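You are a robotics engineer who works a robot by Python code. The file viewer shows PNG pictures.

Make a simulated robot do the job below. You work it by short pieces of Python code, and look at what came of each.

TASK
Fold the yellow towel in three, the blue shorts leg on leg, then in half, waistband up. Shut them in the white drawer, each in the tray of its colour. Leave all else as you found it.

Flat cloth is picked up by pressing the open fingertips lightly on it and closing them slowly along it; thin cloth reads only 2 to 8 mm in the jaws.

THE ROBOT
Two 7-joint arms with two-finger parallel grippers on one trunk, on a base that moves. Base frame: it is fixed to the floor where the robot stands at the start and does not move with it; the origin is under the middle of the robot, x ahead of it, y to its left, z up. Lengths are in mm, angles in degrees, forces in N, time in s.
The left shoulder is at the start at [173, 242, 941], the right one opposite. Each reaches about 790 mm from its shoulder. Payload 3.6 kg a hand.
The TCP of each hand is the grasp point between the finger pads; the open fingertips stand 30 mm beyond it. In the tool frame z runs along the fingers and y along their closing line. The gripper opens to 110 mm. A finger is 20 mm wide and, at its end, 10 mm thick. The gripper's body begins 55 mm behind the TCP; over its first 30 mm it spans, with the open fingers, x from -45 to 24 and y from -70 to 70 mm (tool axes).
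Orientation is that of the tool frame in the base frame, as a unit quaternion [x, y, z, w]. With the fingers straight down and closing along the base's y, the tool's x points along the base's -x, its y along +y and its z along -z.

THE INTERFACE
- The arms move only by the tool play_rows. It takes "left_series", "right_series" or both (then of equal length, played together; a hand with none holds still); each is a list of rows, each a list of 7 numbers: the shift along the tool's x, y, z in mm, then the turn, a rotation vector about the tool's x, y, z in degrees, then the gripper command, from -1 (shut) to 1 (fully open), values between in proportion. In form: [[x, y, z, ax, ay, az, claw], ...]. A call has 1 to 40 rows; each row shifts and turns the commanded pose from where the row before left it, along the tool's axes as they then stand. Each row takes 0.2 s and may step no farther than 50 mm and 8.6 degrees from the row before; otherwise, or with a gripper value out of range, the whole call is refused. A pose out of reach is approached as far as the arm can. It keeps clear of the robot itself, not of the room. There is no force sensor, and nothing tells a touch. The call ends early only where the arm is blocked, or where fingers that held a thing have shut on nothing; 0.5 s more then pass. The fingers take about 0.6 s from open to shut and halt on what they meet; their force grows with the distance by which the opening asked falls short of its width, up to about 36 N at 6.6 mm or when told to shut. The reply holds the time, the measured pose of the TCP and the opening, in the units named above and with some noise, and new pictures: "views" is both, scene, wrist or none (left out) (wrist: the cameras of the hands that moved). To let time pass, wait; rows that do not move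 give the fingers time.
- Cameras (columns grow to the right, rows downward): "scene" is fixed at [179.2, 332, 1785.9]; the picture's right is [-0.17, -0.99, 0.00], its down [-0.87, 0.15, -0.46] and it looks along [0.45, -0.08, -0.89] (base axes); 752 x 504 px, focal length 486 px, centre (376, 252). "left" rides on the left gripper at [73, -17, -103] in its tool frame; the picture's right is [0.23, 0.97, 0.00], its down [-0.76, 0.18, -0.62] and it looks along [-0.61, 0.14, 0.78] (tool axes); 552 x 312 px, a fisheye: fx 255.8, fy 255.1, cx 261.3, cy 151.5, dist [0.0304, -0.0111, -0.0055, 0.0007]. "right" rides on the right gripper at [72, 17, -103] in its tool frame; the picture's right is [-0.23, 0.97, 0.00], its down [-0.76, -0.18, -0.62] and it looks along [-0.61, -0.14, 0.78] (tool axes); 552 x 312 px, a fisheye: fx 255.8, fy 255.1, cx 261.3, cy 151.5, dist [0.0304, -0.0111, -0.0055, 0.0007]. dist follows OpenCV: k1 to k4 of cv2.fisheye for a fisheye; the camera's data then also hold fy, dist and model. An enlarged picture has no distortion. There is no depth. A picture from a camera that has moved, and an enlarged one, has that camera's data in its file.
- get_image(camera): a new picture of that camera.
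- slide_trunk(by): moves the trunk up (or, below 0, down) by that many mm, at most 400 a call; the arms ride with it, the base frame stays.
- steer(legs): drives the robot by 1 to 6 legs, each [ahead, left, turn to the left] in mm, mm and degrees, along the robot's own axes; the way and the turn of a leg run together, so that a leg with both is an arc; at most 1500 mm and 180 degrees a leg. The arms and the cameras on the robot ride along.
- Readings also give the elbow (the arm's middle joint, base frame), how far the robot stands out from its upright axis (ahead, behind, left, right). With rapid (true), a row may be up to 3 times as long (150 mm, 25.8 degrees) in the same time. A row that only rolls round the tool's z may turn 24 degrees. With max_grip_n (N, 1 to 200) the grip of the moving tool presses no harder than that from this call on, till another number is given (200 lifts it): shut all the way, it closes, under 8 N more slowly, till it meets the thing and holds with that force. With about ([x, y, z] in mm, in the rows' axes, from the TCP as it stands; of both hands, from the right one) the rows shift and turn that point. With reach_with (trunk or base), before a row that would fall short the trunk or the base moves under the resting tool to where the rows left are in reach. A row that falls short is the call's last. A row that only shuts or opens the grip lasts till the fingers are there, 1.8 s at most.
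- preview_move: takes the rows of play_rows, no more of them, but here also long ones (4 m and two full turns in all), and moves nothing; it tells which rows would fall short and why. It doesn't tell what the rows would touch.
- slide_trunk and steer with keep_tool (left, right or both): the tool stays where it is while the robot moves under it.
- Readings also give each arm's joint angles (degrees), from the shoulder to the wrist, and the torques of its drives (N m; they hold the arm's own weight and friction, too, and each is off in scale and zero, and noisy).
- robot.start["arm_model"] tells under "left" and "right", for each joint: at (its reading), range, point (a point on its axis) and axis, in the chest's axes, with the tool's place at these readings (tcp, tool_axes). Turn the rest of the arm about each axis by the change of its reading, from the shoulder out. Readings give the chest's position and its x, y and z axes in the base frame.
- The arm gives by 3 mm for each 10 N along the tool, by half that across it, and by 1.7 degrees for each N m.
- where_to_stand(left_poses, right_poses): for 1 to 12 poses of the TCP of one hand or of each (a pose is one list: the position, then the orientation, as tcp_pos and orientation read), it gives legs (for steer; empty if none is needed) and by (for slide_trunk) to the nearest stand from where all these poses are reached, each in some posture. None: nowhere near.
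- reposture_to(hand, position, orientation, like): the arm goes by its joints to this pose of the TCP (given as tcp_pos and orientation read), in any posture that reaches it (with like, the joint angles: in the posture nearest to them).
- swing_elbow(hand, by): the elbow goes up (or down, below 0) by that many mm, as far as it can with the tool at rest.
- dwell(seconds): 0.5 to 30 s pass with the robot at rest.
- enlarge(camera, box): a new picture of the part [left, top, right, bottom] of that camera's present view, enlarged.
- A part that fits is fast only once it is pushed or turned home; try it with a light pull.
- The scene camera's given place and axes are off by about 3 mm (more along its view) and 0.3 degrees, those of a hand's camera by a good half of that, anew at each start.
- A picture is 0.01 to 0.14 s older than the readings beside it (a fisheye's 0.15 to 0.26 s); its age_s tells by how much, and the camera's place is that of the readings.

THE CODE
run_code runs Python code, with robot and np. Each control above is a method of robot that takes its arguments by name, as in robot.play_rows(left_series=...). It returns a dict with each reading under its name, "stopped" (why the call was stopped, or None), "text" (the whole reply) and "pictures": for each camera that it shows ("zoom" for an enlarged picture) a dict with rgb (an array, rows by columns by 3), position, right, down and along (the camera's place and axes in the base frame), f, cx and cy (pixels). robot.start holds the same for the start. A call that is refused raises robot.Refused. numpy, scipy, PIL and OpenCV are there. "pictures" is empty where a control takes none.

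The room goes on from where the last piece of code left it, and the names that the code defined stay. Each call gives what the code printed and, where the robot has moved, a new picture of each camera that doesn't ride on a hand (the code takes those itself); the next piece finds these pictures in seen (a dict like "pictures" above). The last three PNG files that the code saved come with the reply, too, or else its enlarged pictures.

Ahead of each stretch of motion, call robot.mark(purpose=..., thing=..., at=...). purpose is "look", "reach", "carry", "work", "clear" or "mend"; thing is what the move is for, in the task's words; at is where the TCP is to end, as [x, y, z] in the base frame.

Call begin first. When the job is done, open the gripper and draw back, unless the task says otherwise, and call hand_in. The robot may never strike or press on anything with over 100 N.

Request:
begin()

```text
The code runs in /workdir/runs/start0.
t: 0.0
left_tcp_pos: [335.4, 454.9, 920.4]
left_orientation: [0.002, 1.0, -0.003, 0.003]
left_gripper_width: 110.0
left_joint angles: [60.3, 146.2, -33.4, 127.8, 161.2, -90.4, 25.2]
left_joint torques: [0.52, 8.44, 3.97, -3.09, -0.04, -0.07, -0.02]
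left_elbow: [48.9, 429.0, 1160.2]
right_tcp_pos: [507.0, 12.6, 911.8]
right_orientation: [0.003, 1.0, -0.003, -0.001]
right_gripper_width: 110.0
right_joint angles: [140.0, 10.5, -88.6, 94.6, -103.6, 115.4, -132.9]
right_joint torques: [16.64, 1.67, 6.84, -1.34, 0.14, 0.28, 0.01]
right_elbow: [456.0, -270.1, 1070.8]
trunk travel left (down, up): [-63.0, 700.0]
robot x, y, heading: [3.8, -4.3, -0.1]
stands out: [570.0, 270.0, 530.0, 320.0]
chest position: [155.2, 0.2, 948.9]
chest axes: [[0.9028, -0.0001, -0.43], [0.0, 1.0, -0.0002], [0.43, 0.0002, 0.9028]]
at 0 s; pictures: scene
```

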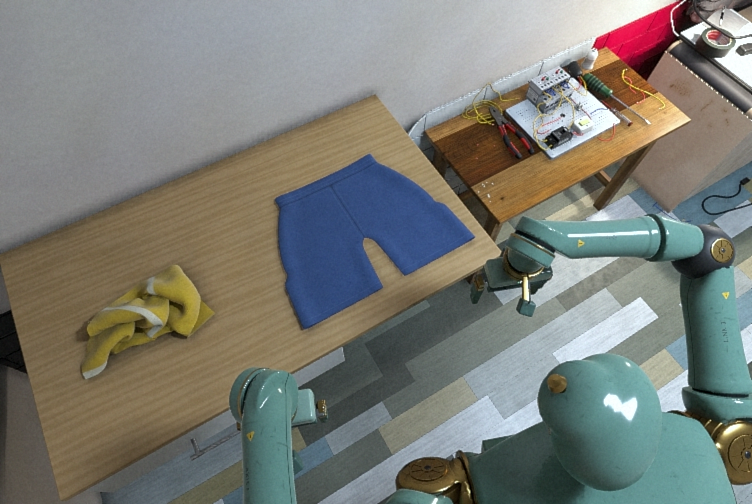

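```python
import json
from PIL import Image
print(robot.start.keys())
for k,v in robot.start.items():
    if k not in ('pictures','text'): print(k, v)
print(robot.start['text'])
for c in ['left','right','scene']:
    r=robot.get_image(camera=c)
    p=r['pictures'][c]
    print(c,{k:v for k,v in p.items() if k!='rgb'})
    im=Image.fromarray(p['rgb']); im=im.resize((im.width*2,im.height*2),Image.LANCZOS); im.save(f'{c}0.png')
```

```text
dict_keys(['stopped', 'text', 't', 'left_tcp_pos', 'left_orientation', 'left_gripper_width', 'left_joint angles', 'left_joint torques', 'left_elbow', 'right_tcp_pos', 'right_orientation', 'right_gripper_width', 'right_joint angles', 'right_joint torques', 'right_elbow', 'trunk travel left (down, up)', 'robot x, y, heading', 'stands out', 'chest position', 'chest axes', 'pictures', 'arm_model'])
stopped None
t 0.0
left_tcp_pos [335.4, 454.9, 920.4]
left_orientation [0.002, 1.0, -0.003, 0.003]
left_gripper_width 110.0
left_joint angles [60.3, 146.2, -33.4, 127.8, 161.2, -90.4, 25.2]
left_joint torques [0.52, 8.44, 3.97, -3.09, -0.04, -0.07, -0.02]
left_elbow [48.9, 429.0, 1160.2]
right_tcp_pos [507.0, 12.6, 911.8]
right_orientation [0.003, 1.0, -0.003, -0.001]
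right_gripper_width 110.0
right_joint angles [140.0, 10.5, -88.6, 94.6, -103.6, 115.4, -132.9]
right_joint torques [16.64, 1.67, 6.84, -1.34, 0.14, 0.28, 0.01]
right_elbow [456.0, -270.1, 1070.8]
trunk travel left (down, up) [-63.0, 700.0]
robot x, y, heading [3.8, -4.3, -0.1]
stands out [570.0, 270.0, 530.0, 320.0]
chest position [155.2, 0.2, 948.9]
chest axes [[0.9028, -0.0001, -0.43], [0.0, 1.0, -0.0002], [0.43, 0.0002, 0.9028]]
arm_model {'left': {'at': [60.32, 146.2, -33.42, 127.78, 161.23, -90.37, 25.17], 'range': [[-66.0, 170.0], [-23.0, 147.0], [-147.0, 147.0], [2.0, 144.0], [-164.0, 164.0], [-164.0, 164.0], [-172.0, 172.0]], 'point': [[19.3, 173.5, 0.1], [19.2, 241.5, 0.1], [-48.4, 293.6, 38.6], [-186.3, 428.4, 145.1], [-100.6, 451.3, 183.4], [91.2, 455.4, 222.9], [115.2, 455.2, 173.4]], 'axis': [[0.0001, -1.0, -0.0002], [0.4946, -0.0001, 0.8691], [0.7223, -0.5562, -0.4111], [0.1311, 0.6937, -0.7082], [-0.9792, -0.021, -0.2018], [-0.5541, -0.7799, 0.2912], [-0.436, 0.0045, 0.8999]], 'slides': [False, False, False, False, False, False, False], 'tcp': [174.0, 454.6, 52.0], 'tool_axes': [[-0.8999, 0.0043, -0.436], [0.0058, 1.0, -0.0021], [0.436, -0.0045, -0.8999]]}, 'right': {'at': [140.0, 10.53, -88.58, 94.56, -103.65, 115.35, -132.92], 'range': [[-66.0, 170.0], [-23.0, 147.0], [-147.0, 147.0], [2.0, 144.0], [-164.0, 164.0], [-164.0, 164.0], [-172.0, 172.0]], 'point': [[19.3, -173.8, 0.0], [19.3, -241.9, 0.0], [78.4, -259.0, 70.6], [219.2, -270.3, 239.7], [242.1, -181.7, 270.8], [251.5, 13.1, 289.5], [275.1, 12.8, 239.8]], 'axis': [[0.0001, -1.0, -0.0002], [0.7665, 0.0002, -0.6422], [0.6314, -0.1828, 0.7536], [-0.7692, -0.0246, 0.6386], [0.0478, 0.9943, 0.0958], [-0.3552, 0.59, -0.7251], [0.4284, -0.0049, -0.9036]], 'slides': [False, False, False, False, False, False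, False], 'tcp': [332.9, 12.1, 117.8], 'tool_axes': [[-0.9036, 0.0044, -0.4284], [0.006, 1.0, -0.0025], [0.4284, -0.0049, -0.9036]]}}
t: 0.0
left_tcp_pos: [335.4, 454.9, 920.4]
left_orientation: [0.002, 1.0, -0.003, 0.003]
left_gripper_width: 110.0
left_joint angles: [60.3, 146.2, -33.4, 127.8, 161.2, -90.4, 25.2]
left_joint torques: [0.52, 8.44, 3.97, -3.09, -0.04, -0.07, -0.02]
left_elbow: [48.9, 429.0, 1160.2]
right_tcp_pos: [507.0, 12.6, 911.8]
right_orientation: [0.003, 1.0, -0.003, -0.001]
right_gripper_width: 110.0
right_joint angles: [140.0, 10.5, -88.6, 94.6, -103.6, 115.4, -132.9]
right_joint torques: [16.64, 1.67, 6.84, -1.34, 0.14, 0.28, 0.01]
right_elbow: [456.0, -270.1, 1070.8]
trunk travel left (down, up): [-63.0, 700.0]
robot x, y, heading: [3.8, -4.3, -0.1]
stands out: [570.0, 270.0, 530.0, 320.0]
chest position: [155.2, 0.2, 948.9]
chest axes: [[0.9028, -0.0001, -0.43], [0.0, 1.0, -0.0002], [0.43, 0.0002, 0.9028]]
left {'position': array([ 261.3,  439.2, 1023.1]), 'right': array([-0.2225,  0.9749, -0.0047]), 'down': array([0.7588, 0.1761, 0.6271]), 'along': array([ 0.6122,  0.1361, -0.779 ]), 'f': 255.8, 'cx': 261.3, 'cy': 151.5, 'fy': 255.1, 'dist': array([ 0.0304, -0.0111, -0.0055,  0.0007]), 'model': 'fisheye', 'age_s': 0.229}
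right {'position': array([ 434.5,   29.9, 1015.7]), 'right': array([ 0.2319,  0.9727, -0.0041]), 'down': array([ 0.7624, -0.1792,  0.6219]), 'along': array([ 0.6042, -0.1473, -0.7831]), 'f': 255.8, 'cx': 261.3, 'cy': 151.5, 'fy': 255.1, 'dist': array([ 0.0304, -0.0111, -0.0055,  0.0007]), 'model': 'fisheye', 'age_s': 0.183}
scene {'position': array([ 179.2,  332. , 1785.9]), 'right': array([-0.1686, -0.9857,  0.    ]), 'down': array([-0.8746,  0.1496, -0.4612]), 'along': array([ 0.4546, -0.0778, -0.8873]), 'f': 485.5, 'cx': 376.0, 'cy': 252.0, 'age_s': 0.047}
at 0 s; pictures: left0.png, right0.png, scene0.png
```

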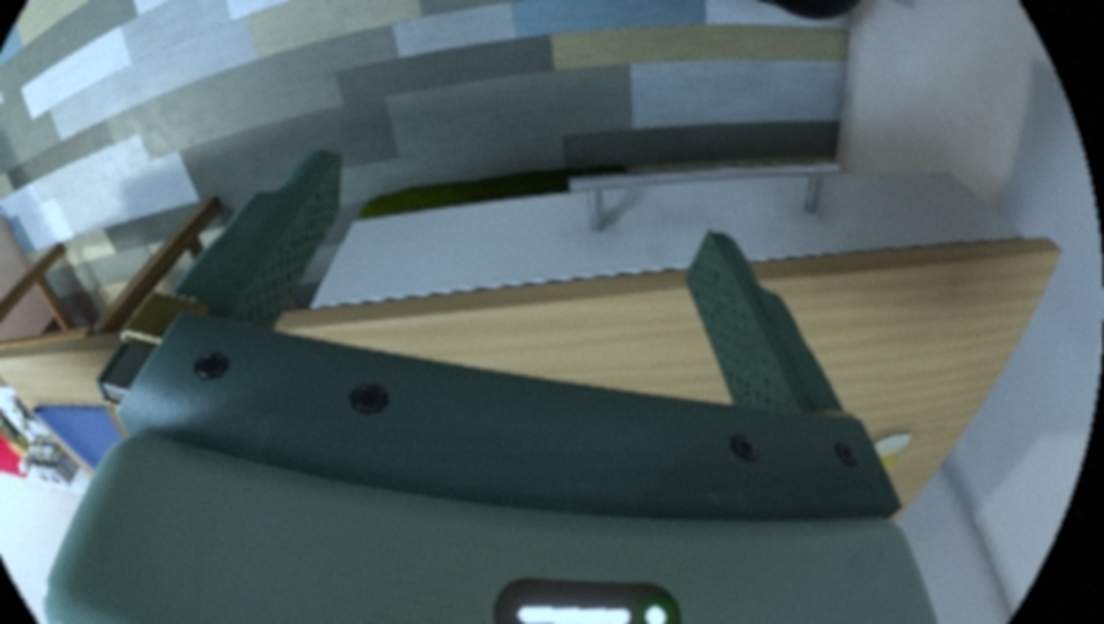

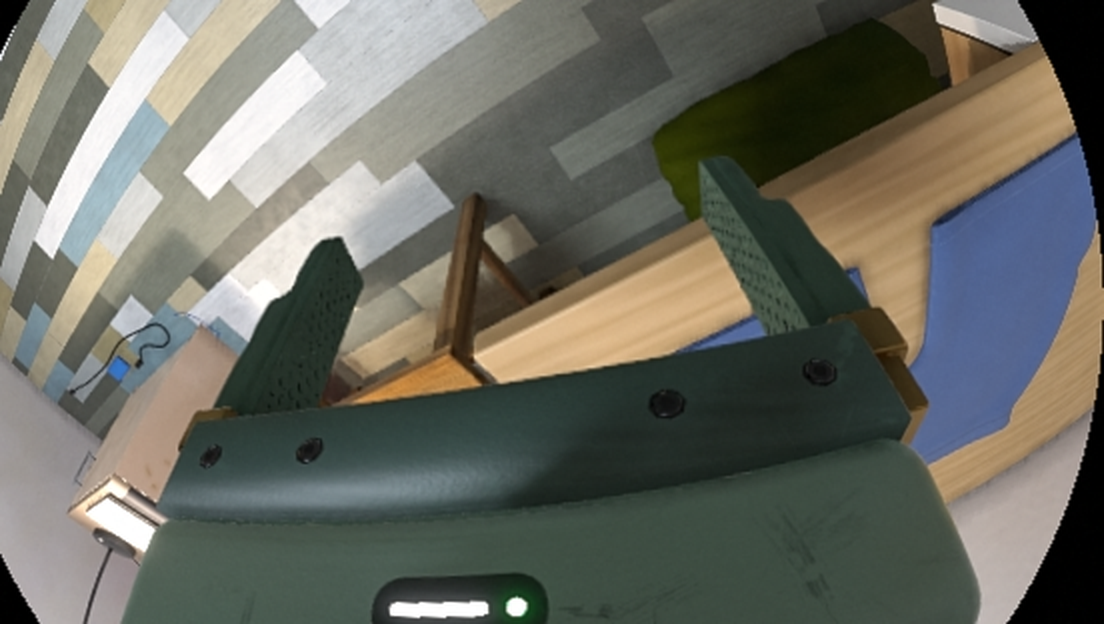

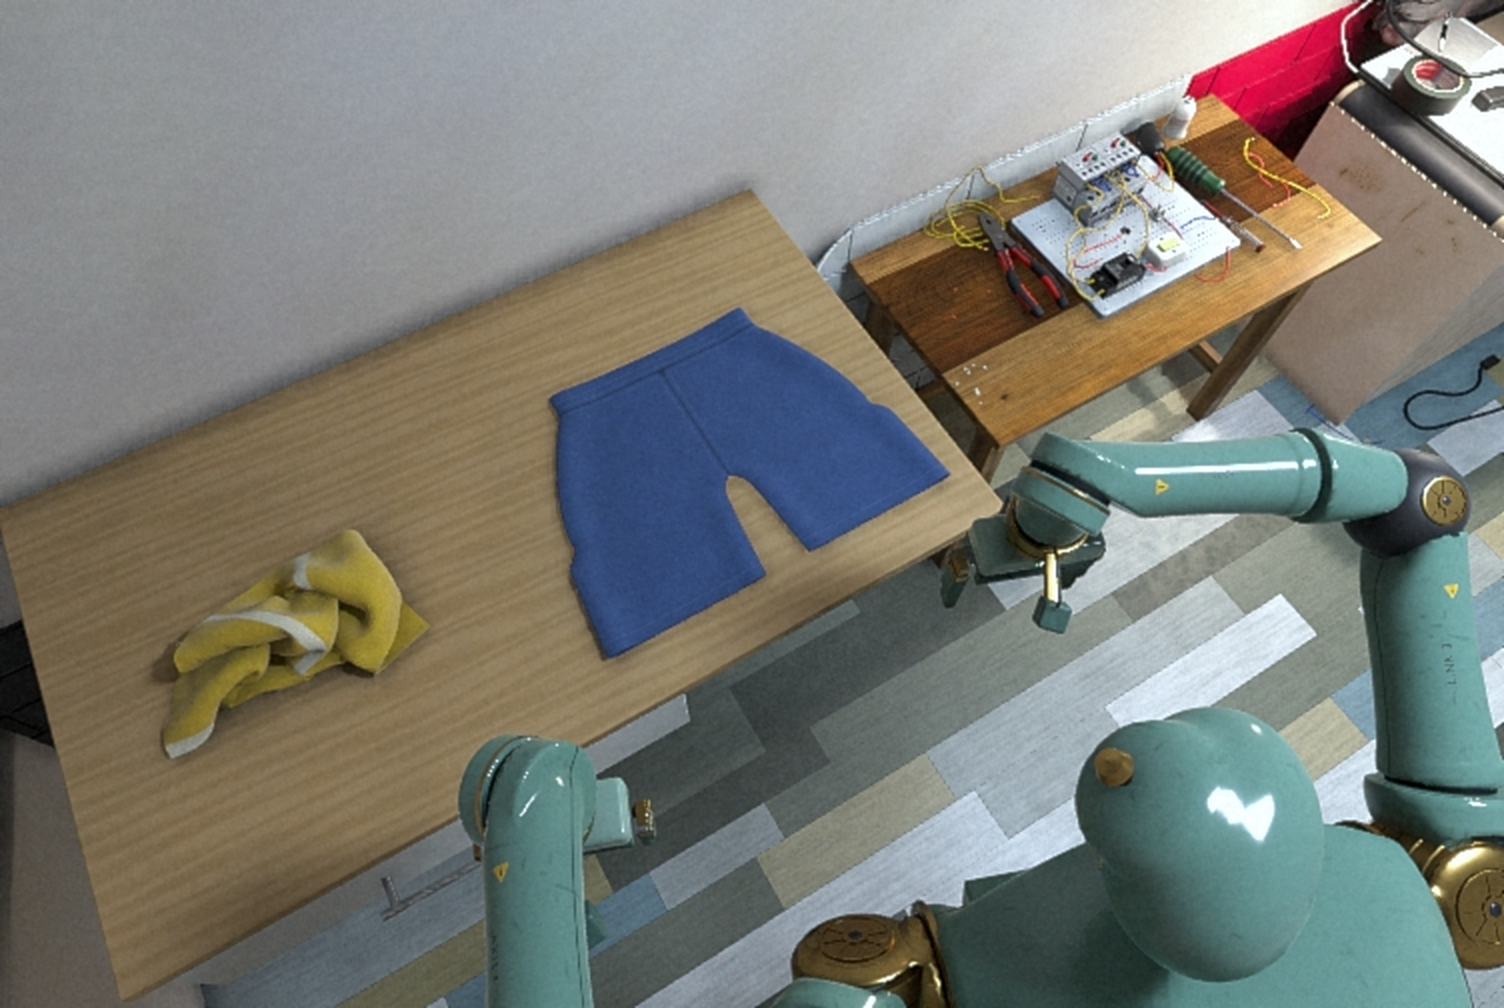

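```python
import cv2
from scipy.spatial.transform import Rotation as R
def ray(p,u,v):
    if p.get('model')=='fisheye':
        K=np.array([[p['f'],0,p['cx']],[0,p['fy'],p['cy']],[0,0,1.]])
        x=(u-p['cx'])/p['f']; y=(v-p['cy'])/p['fy']; td=np.hypot(x,y); th=td
        k=p['dist']
        for _ in range(20):
            f=th*(1+k[0]*th**2+k[1]*th**4+k[2]*th**6+k[3]*th**8)-td
            df=1+3*k[0]*th**2+5*k[1]*th**4+7*k[2]*th**6+9*k[3]*th**8
            th-=f/df
        s=np.sin(th)/max(td,1e-9)
        d=np.array([x*s,y*s,np.cos(th)])
    else:
        d=np.array([(u-p['cx'])/p['f'],(v-p['cy'])/p['f'],1.])
    w=d[0]*np.array(p['right'])+d[1]*np.array(p['down'])+d[2]*np.array(p['along'])
    return np.array(p['position'],float),w/np.linalg.norm(w)
def onz(p,u,v,z):
    o,d=ray(p,u,v); return o+d*(z-o[2])/d[2]
def proj(p,X):
    X=np.atleast_2d(np.array(X,float))-np.array(p['position'])
    c=np.stack([X@np.array(p['right']),X@np.array(p['down']),X@np.array(p['along'])],1)
    if p.get('model')=='fisheye':
        r=np.hypot(c[:,0],c[:,1]); th=np.arctan2(r,c[:,2]); k=p['dist']
        td=th*(1+k[0]*th**2+k[1]*th**4+k[2]*th**6+k[3]*th**8)
        return np.stack([p['cx']+p['f']*td*c[:,0]/np.maximum(r,1e-9),p['cy']+p['fy']*td*c[:,1]/np.maximum(r,1e-9)],1)
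    return np.stack([p['cx']+p['f']*c[:,0]/c[:,2],p['cy']+p['f']*c[:,1]/c[:,2]],1)
def tri(*obs):
    A=np.zeros((3,3));b=np.zeros(3);rs=[]
    for p,u,v in obs:
        o,d=ray(p,u,v);M=np.eye(3)-np.outer(d,d);A+=M;b+=M@o;rs.append((o,d))
    X=np.linalg.solve(A,b)
    return X,[round(float(np.linalg.norm(np.cross(X-o,d))),1) for o,d in rs]
def pic(c): return robot.get_image(camera=c)['pictures'][c]
def zoom(c,box,name=None):
    p=robot.enlarge(camera=c,box=box)['pictures']['zoom']
    if name: Image.fromarray(p['rgb']).save(name)
    return p
def save(p,name,s=2):
    im=Image.fromarray(p['rgb']); im.resize((int(im.width*s),int(im.height*s)),Image.LANCZOS).save(name)
np.set_printoptions(precision=1,suppress=True)
S0=pic('scene');L0=pic('left');R0=pic('right')
print(tri((S0,61,500),(L0,529.5,123)))
print(tri((S0,501,253),(R0,236,176)))
print(tri((S0,382,287),(R0,466,113)))
zt=zoom('scene',[60,240,240,400],'zt.png')
zs=zoom('scene',[260,140,490,340],'zs.png')
zd=zoom('scene',[40,330,360,504],'zd.png')
print({k:v for k,v in zt.items() if k!='rgb'},zt['rgb'].shape)
```

```text
(array([285.3, 900. , 786.7]), [1.8, 1.8])
(array([641.7, -47.5, 784.9]), [5.8, 5.8])
(array([602.2, 245.7, 792.6]), [2.6, 2.6])
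{'position': array([ 179.2,  332. , 1785.9]), 'right': array([-0.2, -1. ,  0. ]), 'down': array([-0.9,  0.1, -0.5]), 'along': array([ 0.5, -0.1, -0.9]), 'f': 1529.4, 'cx': 1087.9, 'cy': 37.8, 'age_s': 0.047} (504, 752, 3)
at 0 s; pictures: zt.png, zs.png, zd.png
```

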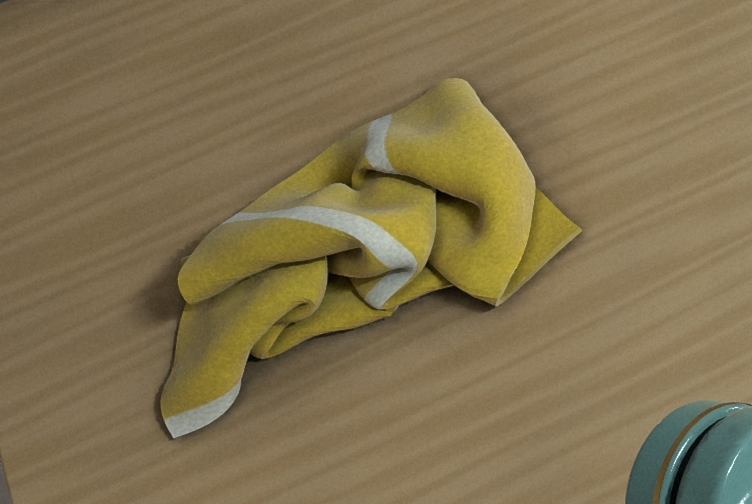

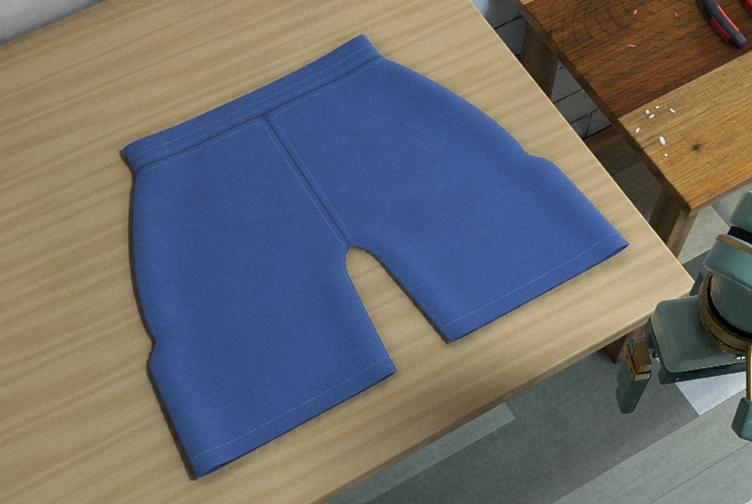

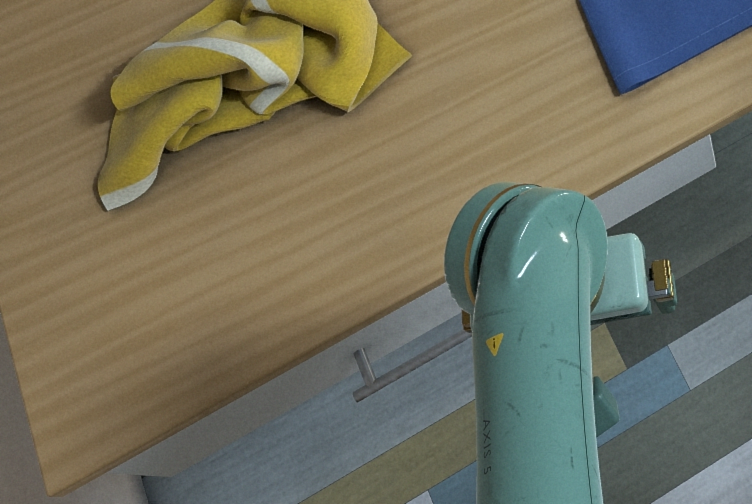

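```python
np.set_printoptions(precision=3,suppress=True)
for Z in (780,790):
  print('Z',Z)
  for n,uv in dict(NL=(61,500),NR=(501,253),FR=(375,95),FL=(0,255)).items():
    print(n,onz(S0,*uv,Z).round(1))
def topdown(p,z,x0,x1,y0,y1,s=1.0,org=(0,0),ang=0):
    # rows: x from x1 down to x0 ; cols: y from y1 to y0 (in a frame rotated by ang about org)
    xs=np.arange(x1,x0,-1/s);ys=np.arange(y1,y0,-1/s)
    X,Y=np.meshgrid(xs,ys,indexing='ij')
    c,sn=np.cos(np.radians(ang)),np.sin(np.radians(ang))
    P=np.stack([org[0]+c*X-sn*Y,org[1]+sn*X+c*Y,np.full_like(X,z)],-1).reshape(-1,3)
    uv=proj(p,P).reshape(X.shape+(2,)).astype(np.float32)
    return cv2.remap(p['rgb'],uv[...,0],uv[...,1],cv2.INTER_CUBIC)
im=topdown(S0,787,0,1400,-300,1300,0.8)
Image.fromarray(im).save('td.png')
zl=zoom('left',[130,40,552,200],'zl.png')
zr=zoom('right',[280,0,552,180],'zr.png')
```

```text
Z 780
NL [284.2 903.7 780. ]
NR [642.8 -43.2 780. ]
FR [1184.6  162.8  780. ]
FL [ 834.4 1107.8  780. ]
Z 790
NL [283.2 898.  790. ]
NR [638.2 -39.4 790. ]
FR [1174.6  164.5  790. ]
FL [ 827.8 1100.1  790. ]
at 0 s; pictures: td.png, zl.png, zr.png
```

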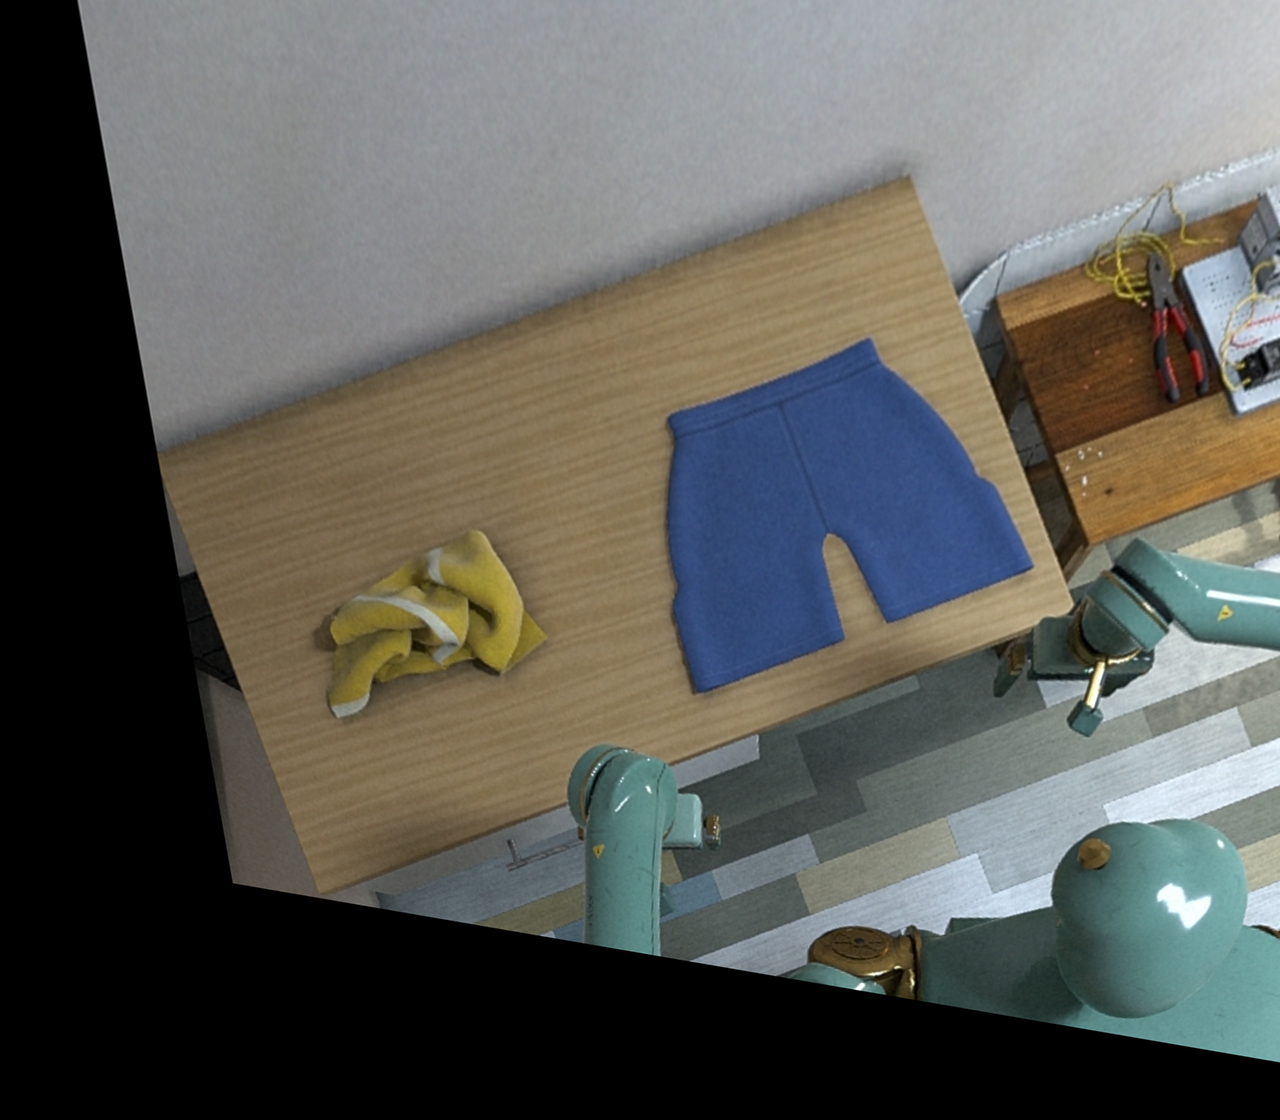

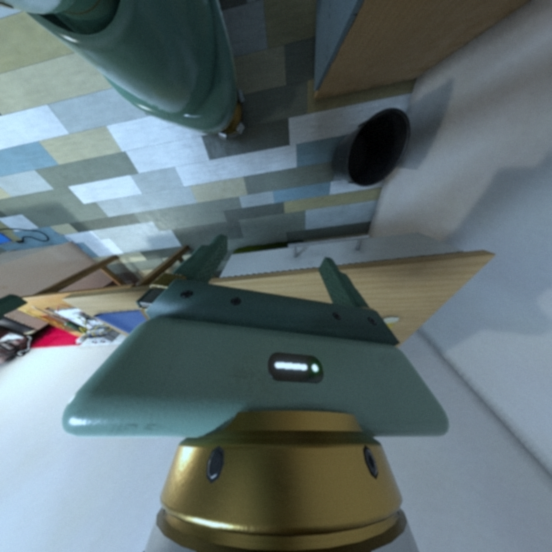

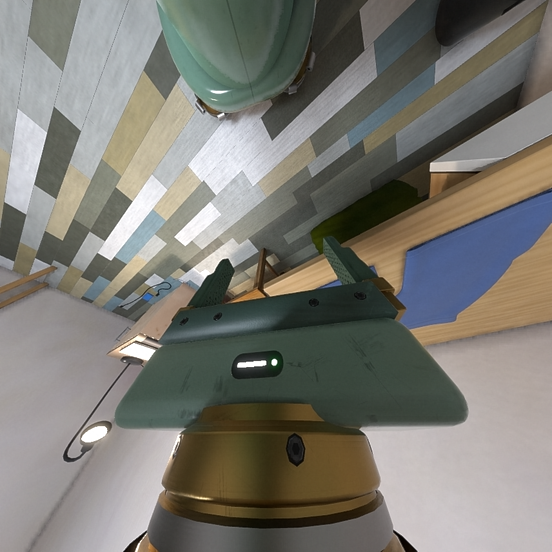

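```python
def zsave(c,box,name,s=2):
    p=zoom(c,box); save(p,name,s); return p
z1=zsave('scene',[70,290,170,390],'z1.png')
z2=zsave('scene',[130,255,230,355],'z2.png')
TH=20.7; ORG=np.array([639.5,-40.5])
a=topdown(zl,0,-1400,700,-600,1600,0.4,ORG,TH)
b=topdown(zr,0,-1400,700,-600,1600,0.4,ORG,TH)
Image.fromarray(np.hstack([a,b])).save('floor.png')
print({k:v for k,v in zl.items() if k!='rgb'})
```

```text
{'position': array([ 261.3,  439.2, 1023.1]), 'right': array([-0.223,  0.975, -0.005]), 'down': array([0.759, 0.176, 0.627]), 'along': array([ 0.612,  0.136, -0.779]), 'f': 128.7, 'cx': 275.8, 'cy': 275.8, 'age_s': 0.229}
at 0 s; pictures: z1.png, z2.png, floor.png
```

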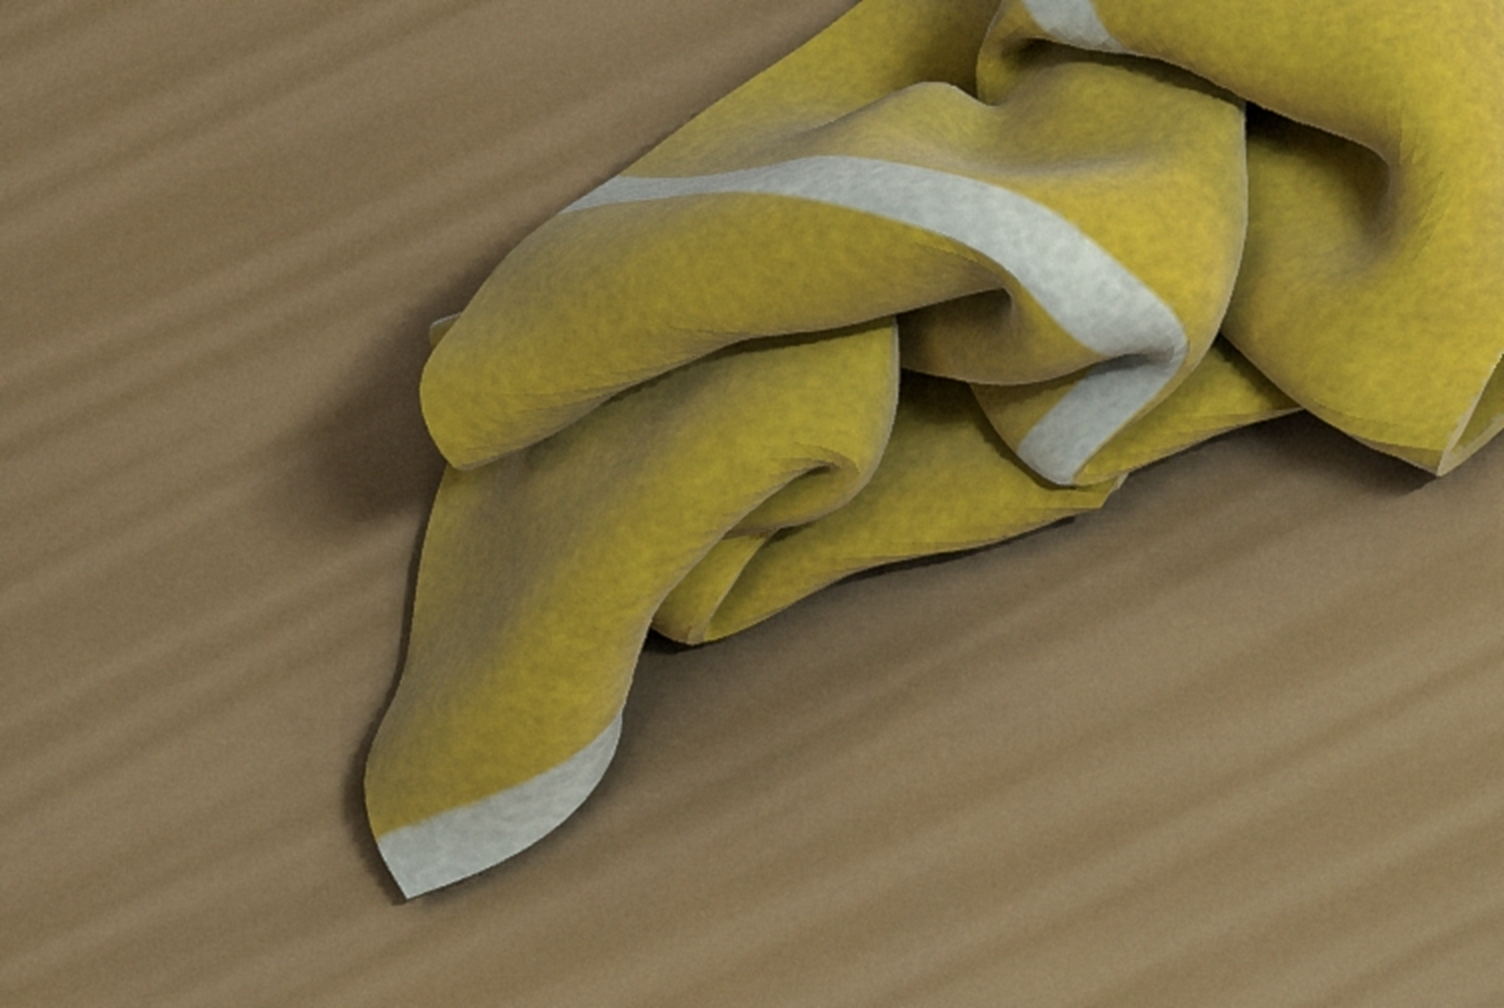

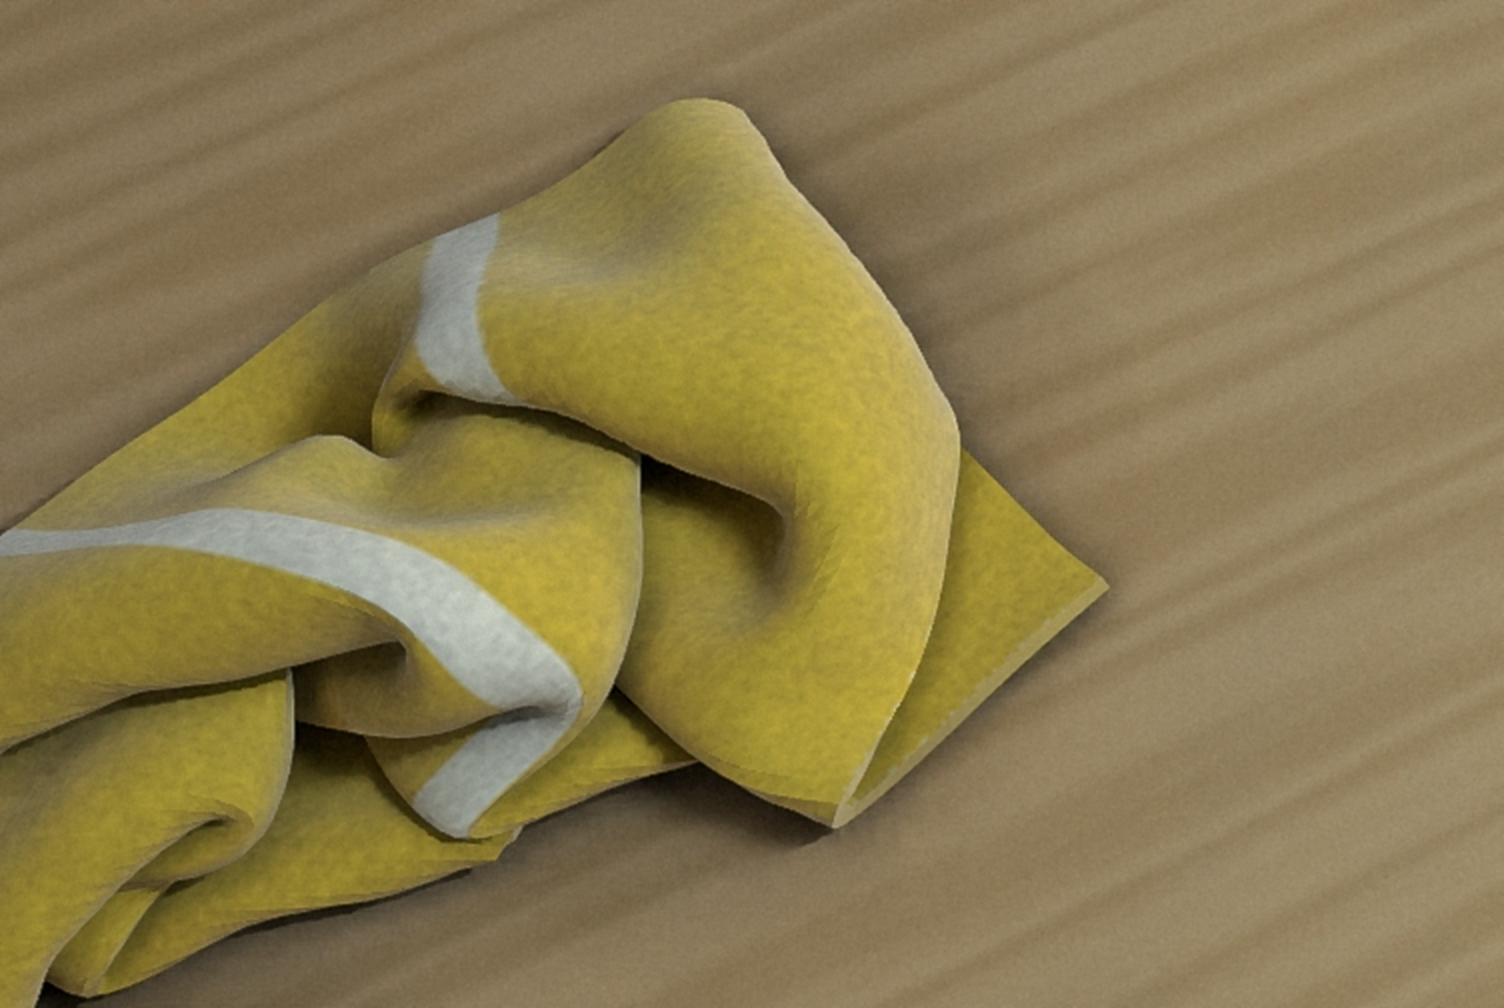

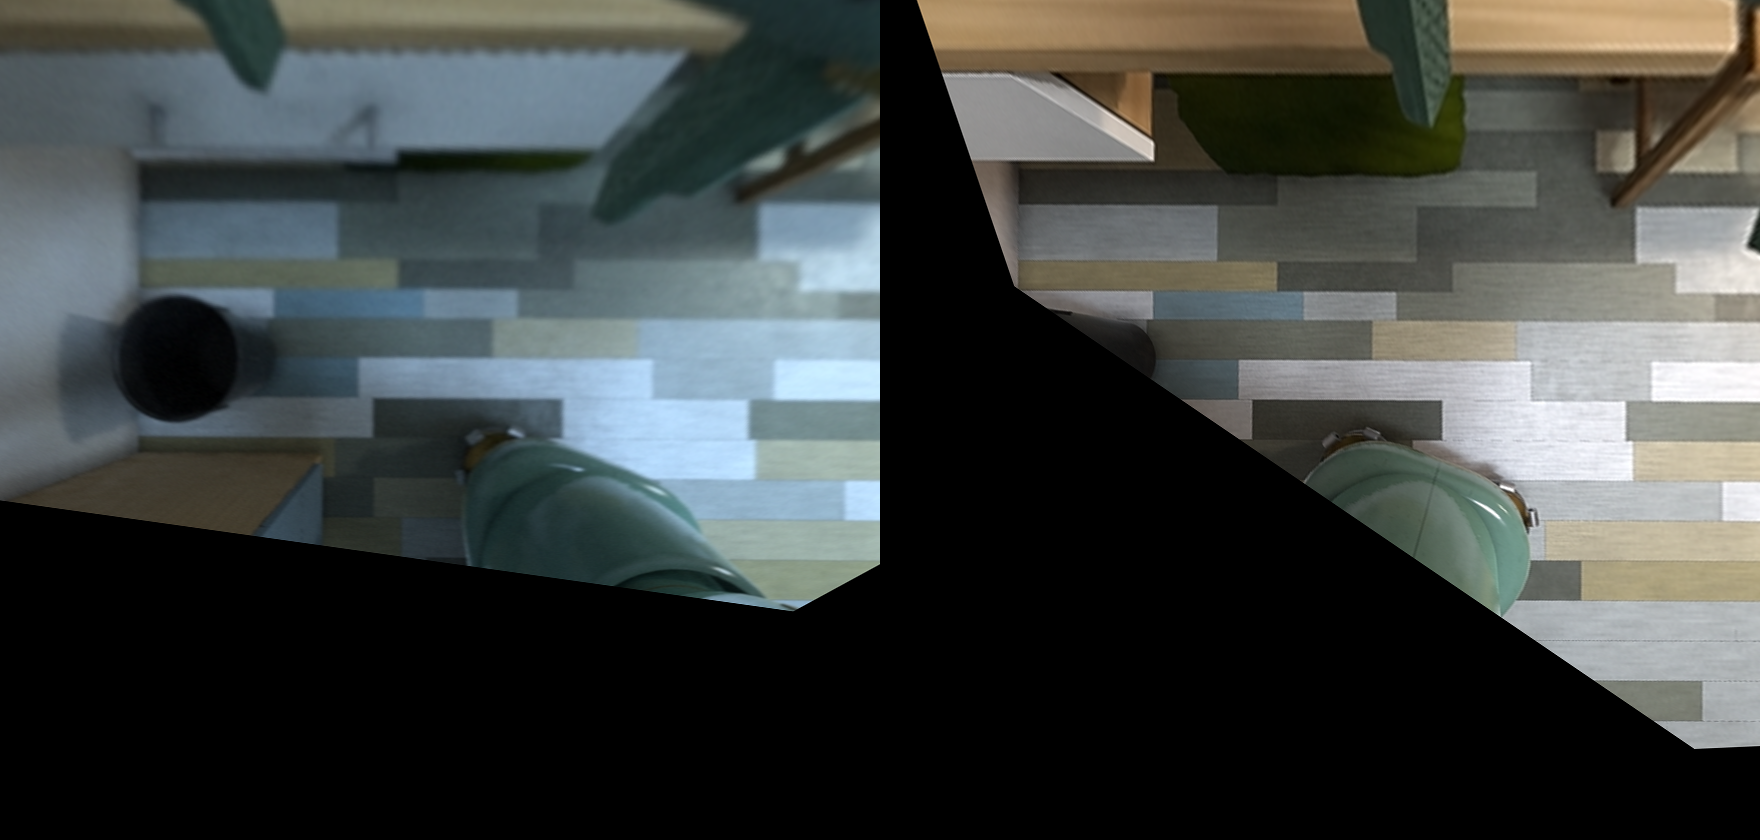

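```python
np.set_printoptions(precision=1,suppress=True)
cT,sT=np.cos(np.radians(TH)),np.sin(np.radians(TH))
EU=np.array([cT,sT,0]);EV=np.array([-sT,cT,0]);EZ=np.array([0,0,1.])
def T(u,v,z): return np.array([ORG[0],ORG[1],0])+u*EU+v*EV+z*EZ
def iT(X):
    d=np.array(X,float)-np.array([ORG[0],ORG[1],0]); return np.array([d@EU,d@EV,d[2]])
X,e=tri((zd,357,398),(L0,418.5,84));print('handle left end',iT(X),e)
X,e=tri((zd,358,352),(L0,406,104));print('post left base',iT(X),e)
X,e=tri((zd,716,165),(zr,431,171));print('drawer bottom right',iT(X),e)
for n,uv in dict(wl=(124,149),wr=(363,35),hl=(197,477),hli=(396,372),hri=(449,342),hr=(628,244),crotch=(352,248)).items():
    print(n,iT(onz(zs,*uv,792)))
print('C1',iT(onz(z2,554,295,789)))
def ony(p,u,v,y):
    o,d=ray(p,u,v); return o+d*(y-o[1])/d[1]
for uv in [(20,0),(50,25),(70,45),(100,75),(140,108),(180,126),(215,133)]:
    print(uv,ony(zl,*uv,0),ony(zl,*uv,-80))
save(zl,'zl.png',2.5);save(zr,'zr.png',2.5)
z3=zsave('scene',[400,330,752,504],'z3.png')
```

```text
handle left end [-34.8 791.3 713.1] [3.7, 3.7]
post left base [  0.7 777.8 709.4] [3.3, 3.3]
drawer bottom right [  8.1 419.2 654. ] [9.0, 9.0]
wl [397.3 388.9 792. ]
wr [400.4 119.1 792. ]
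hl [ 64.2 476.  792. ]
hli [ 61.8 281.5 792. ]
hri [ 62.9 225.8 792. ]
hr [ 63.7  29.1 792. ]
crotch [190.  252.8 792. ]
C1 [194.7 625.9 789. ]
(20, 0) [146.1   0.  597.1] [125.1 -80.  519.5]
(50, 25) [152.2   0.  566.7] [132.4 -80.  483.5]
(70, 45) [162.1   0.  544.1] [144.  -80.  456.9]
(100, 75) [181.3   0.  500.1] [166.7 -80.  404.8]
(140, 108) [205.6   0.  400.2] [195.4 -80.  286.7]
(180, 126) [203.   0. 191.] [192.4 -80.   39.4]
(215, 133) [ 156.    0. -221.] [ 136.8  -80.  -447.6]
at 0 s; pictures: zl.png, zr.png, z3.png
```

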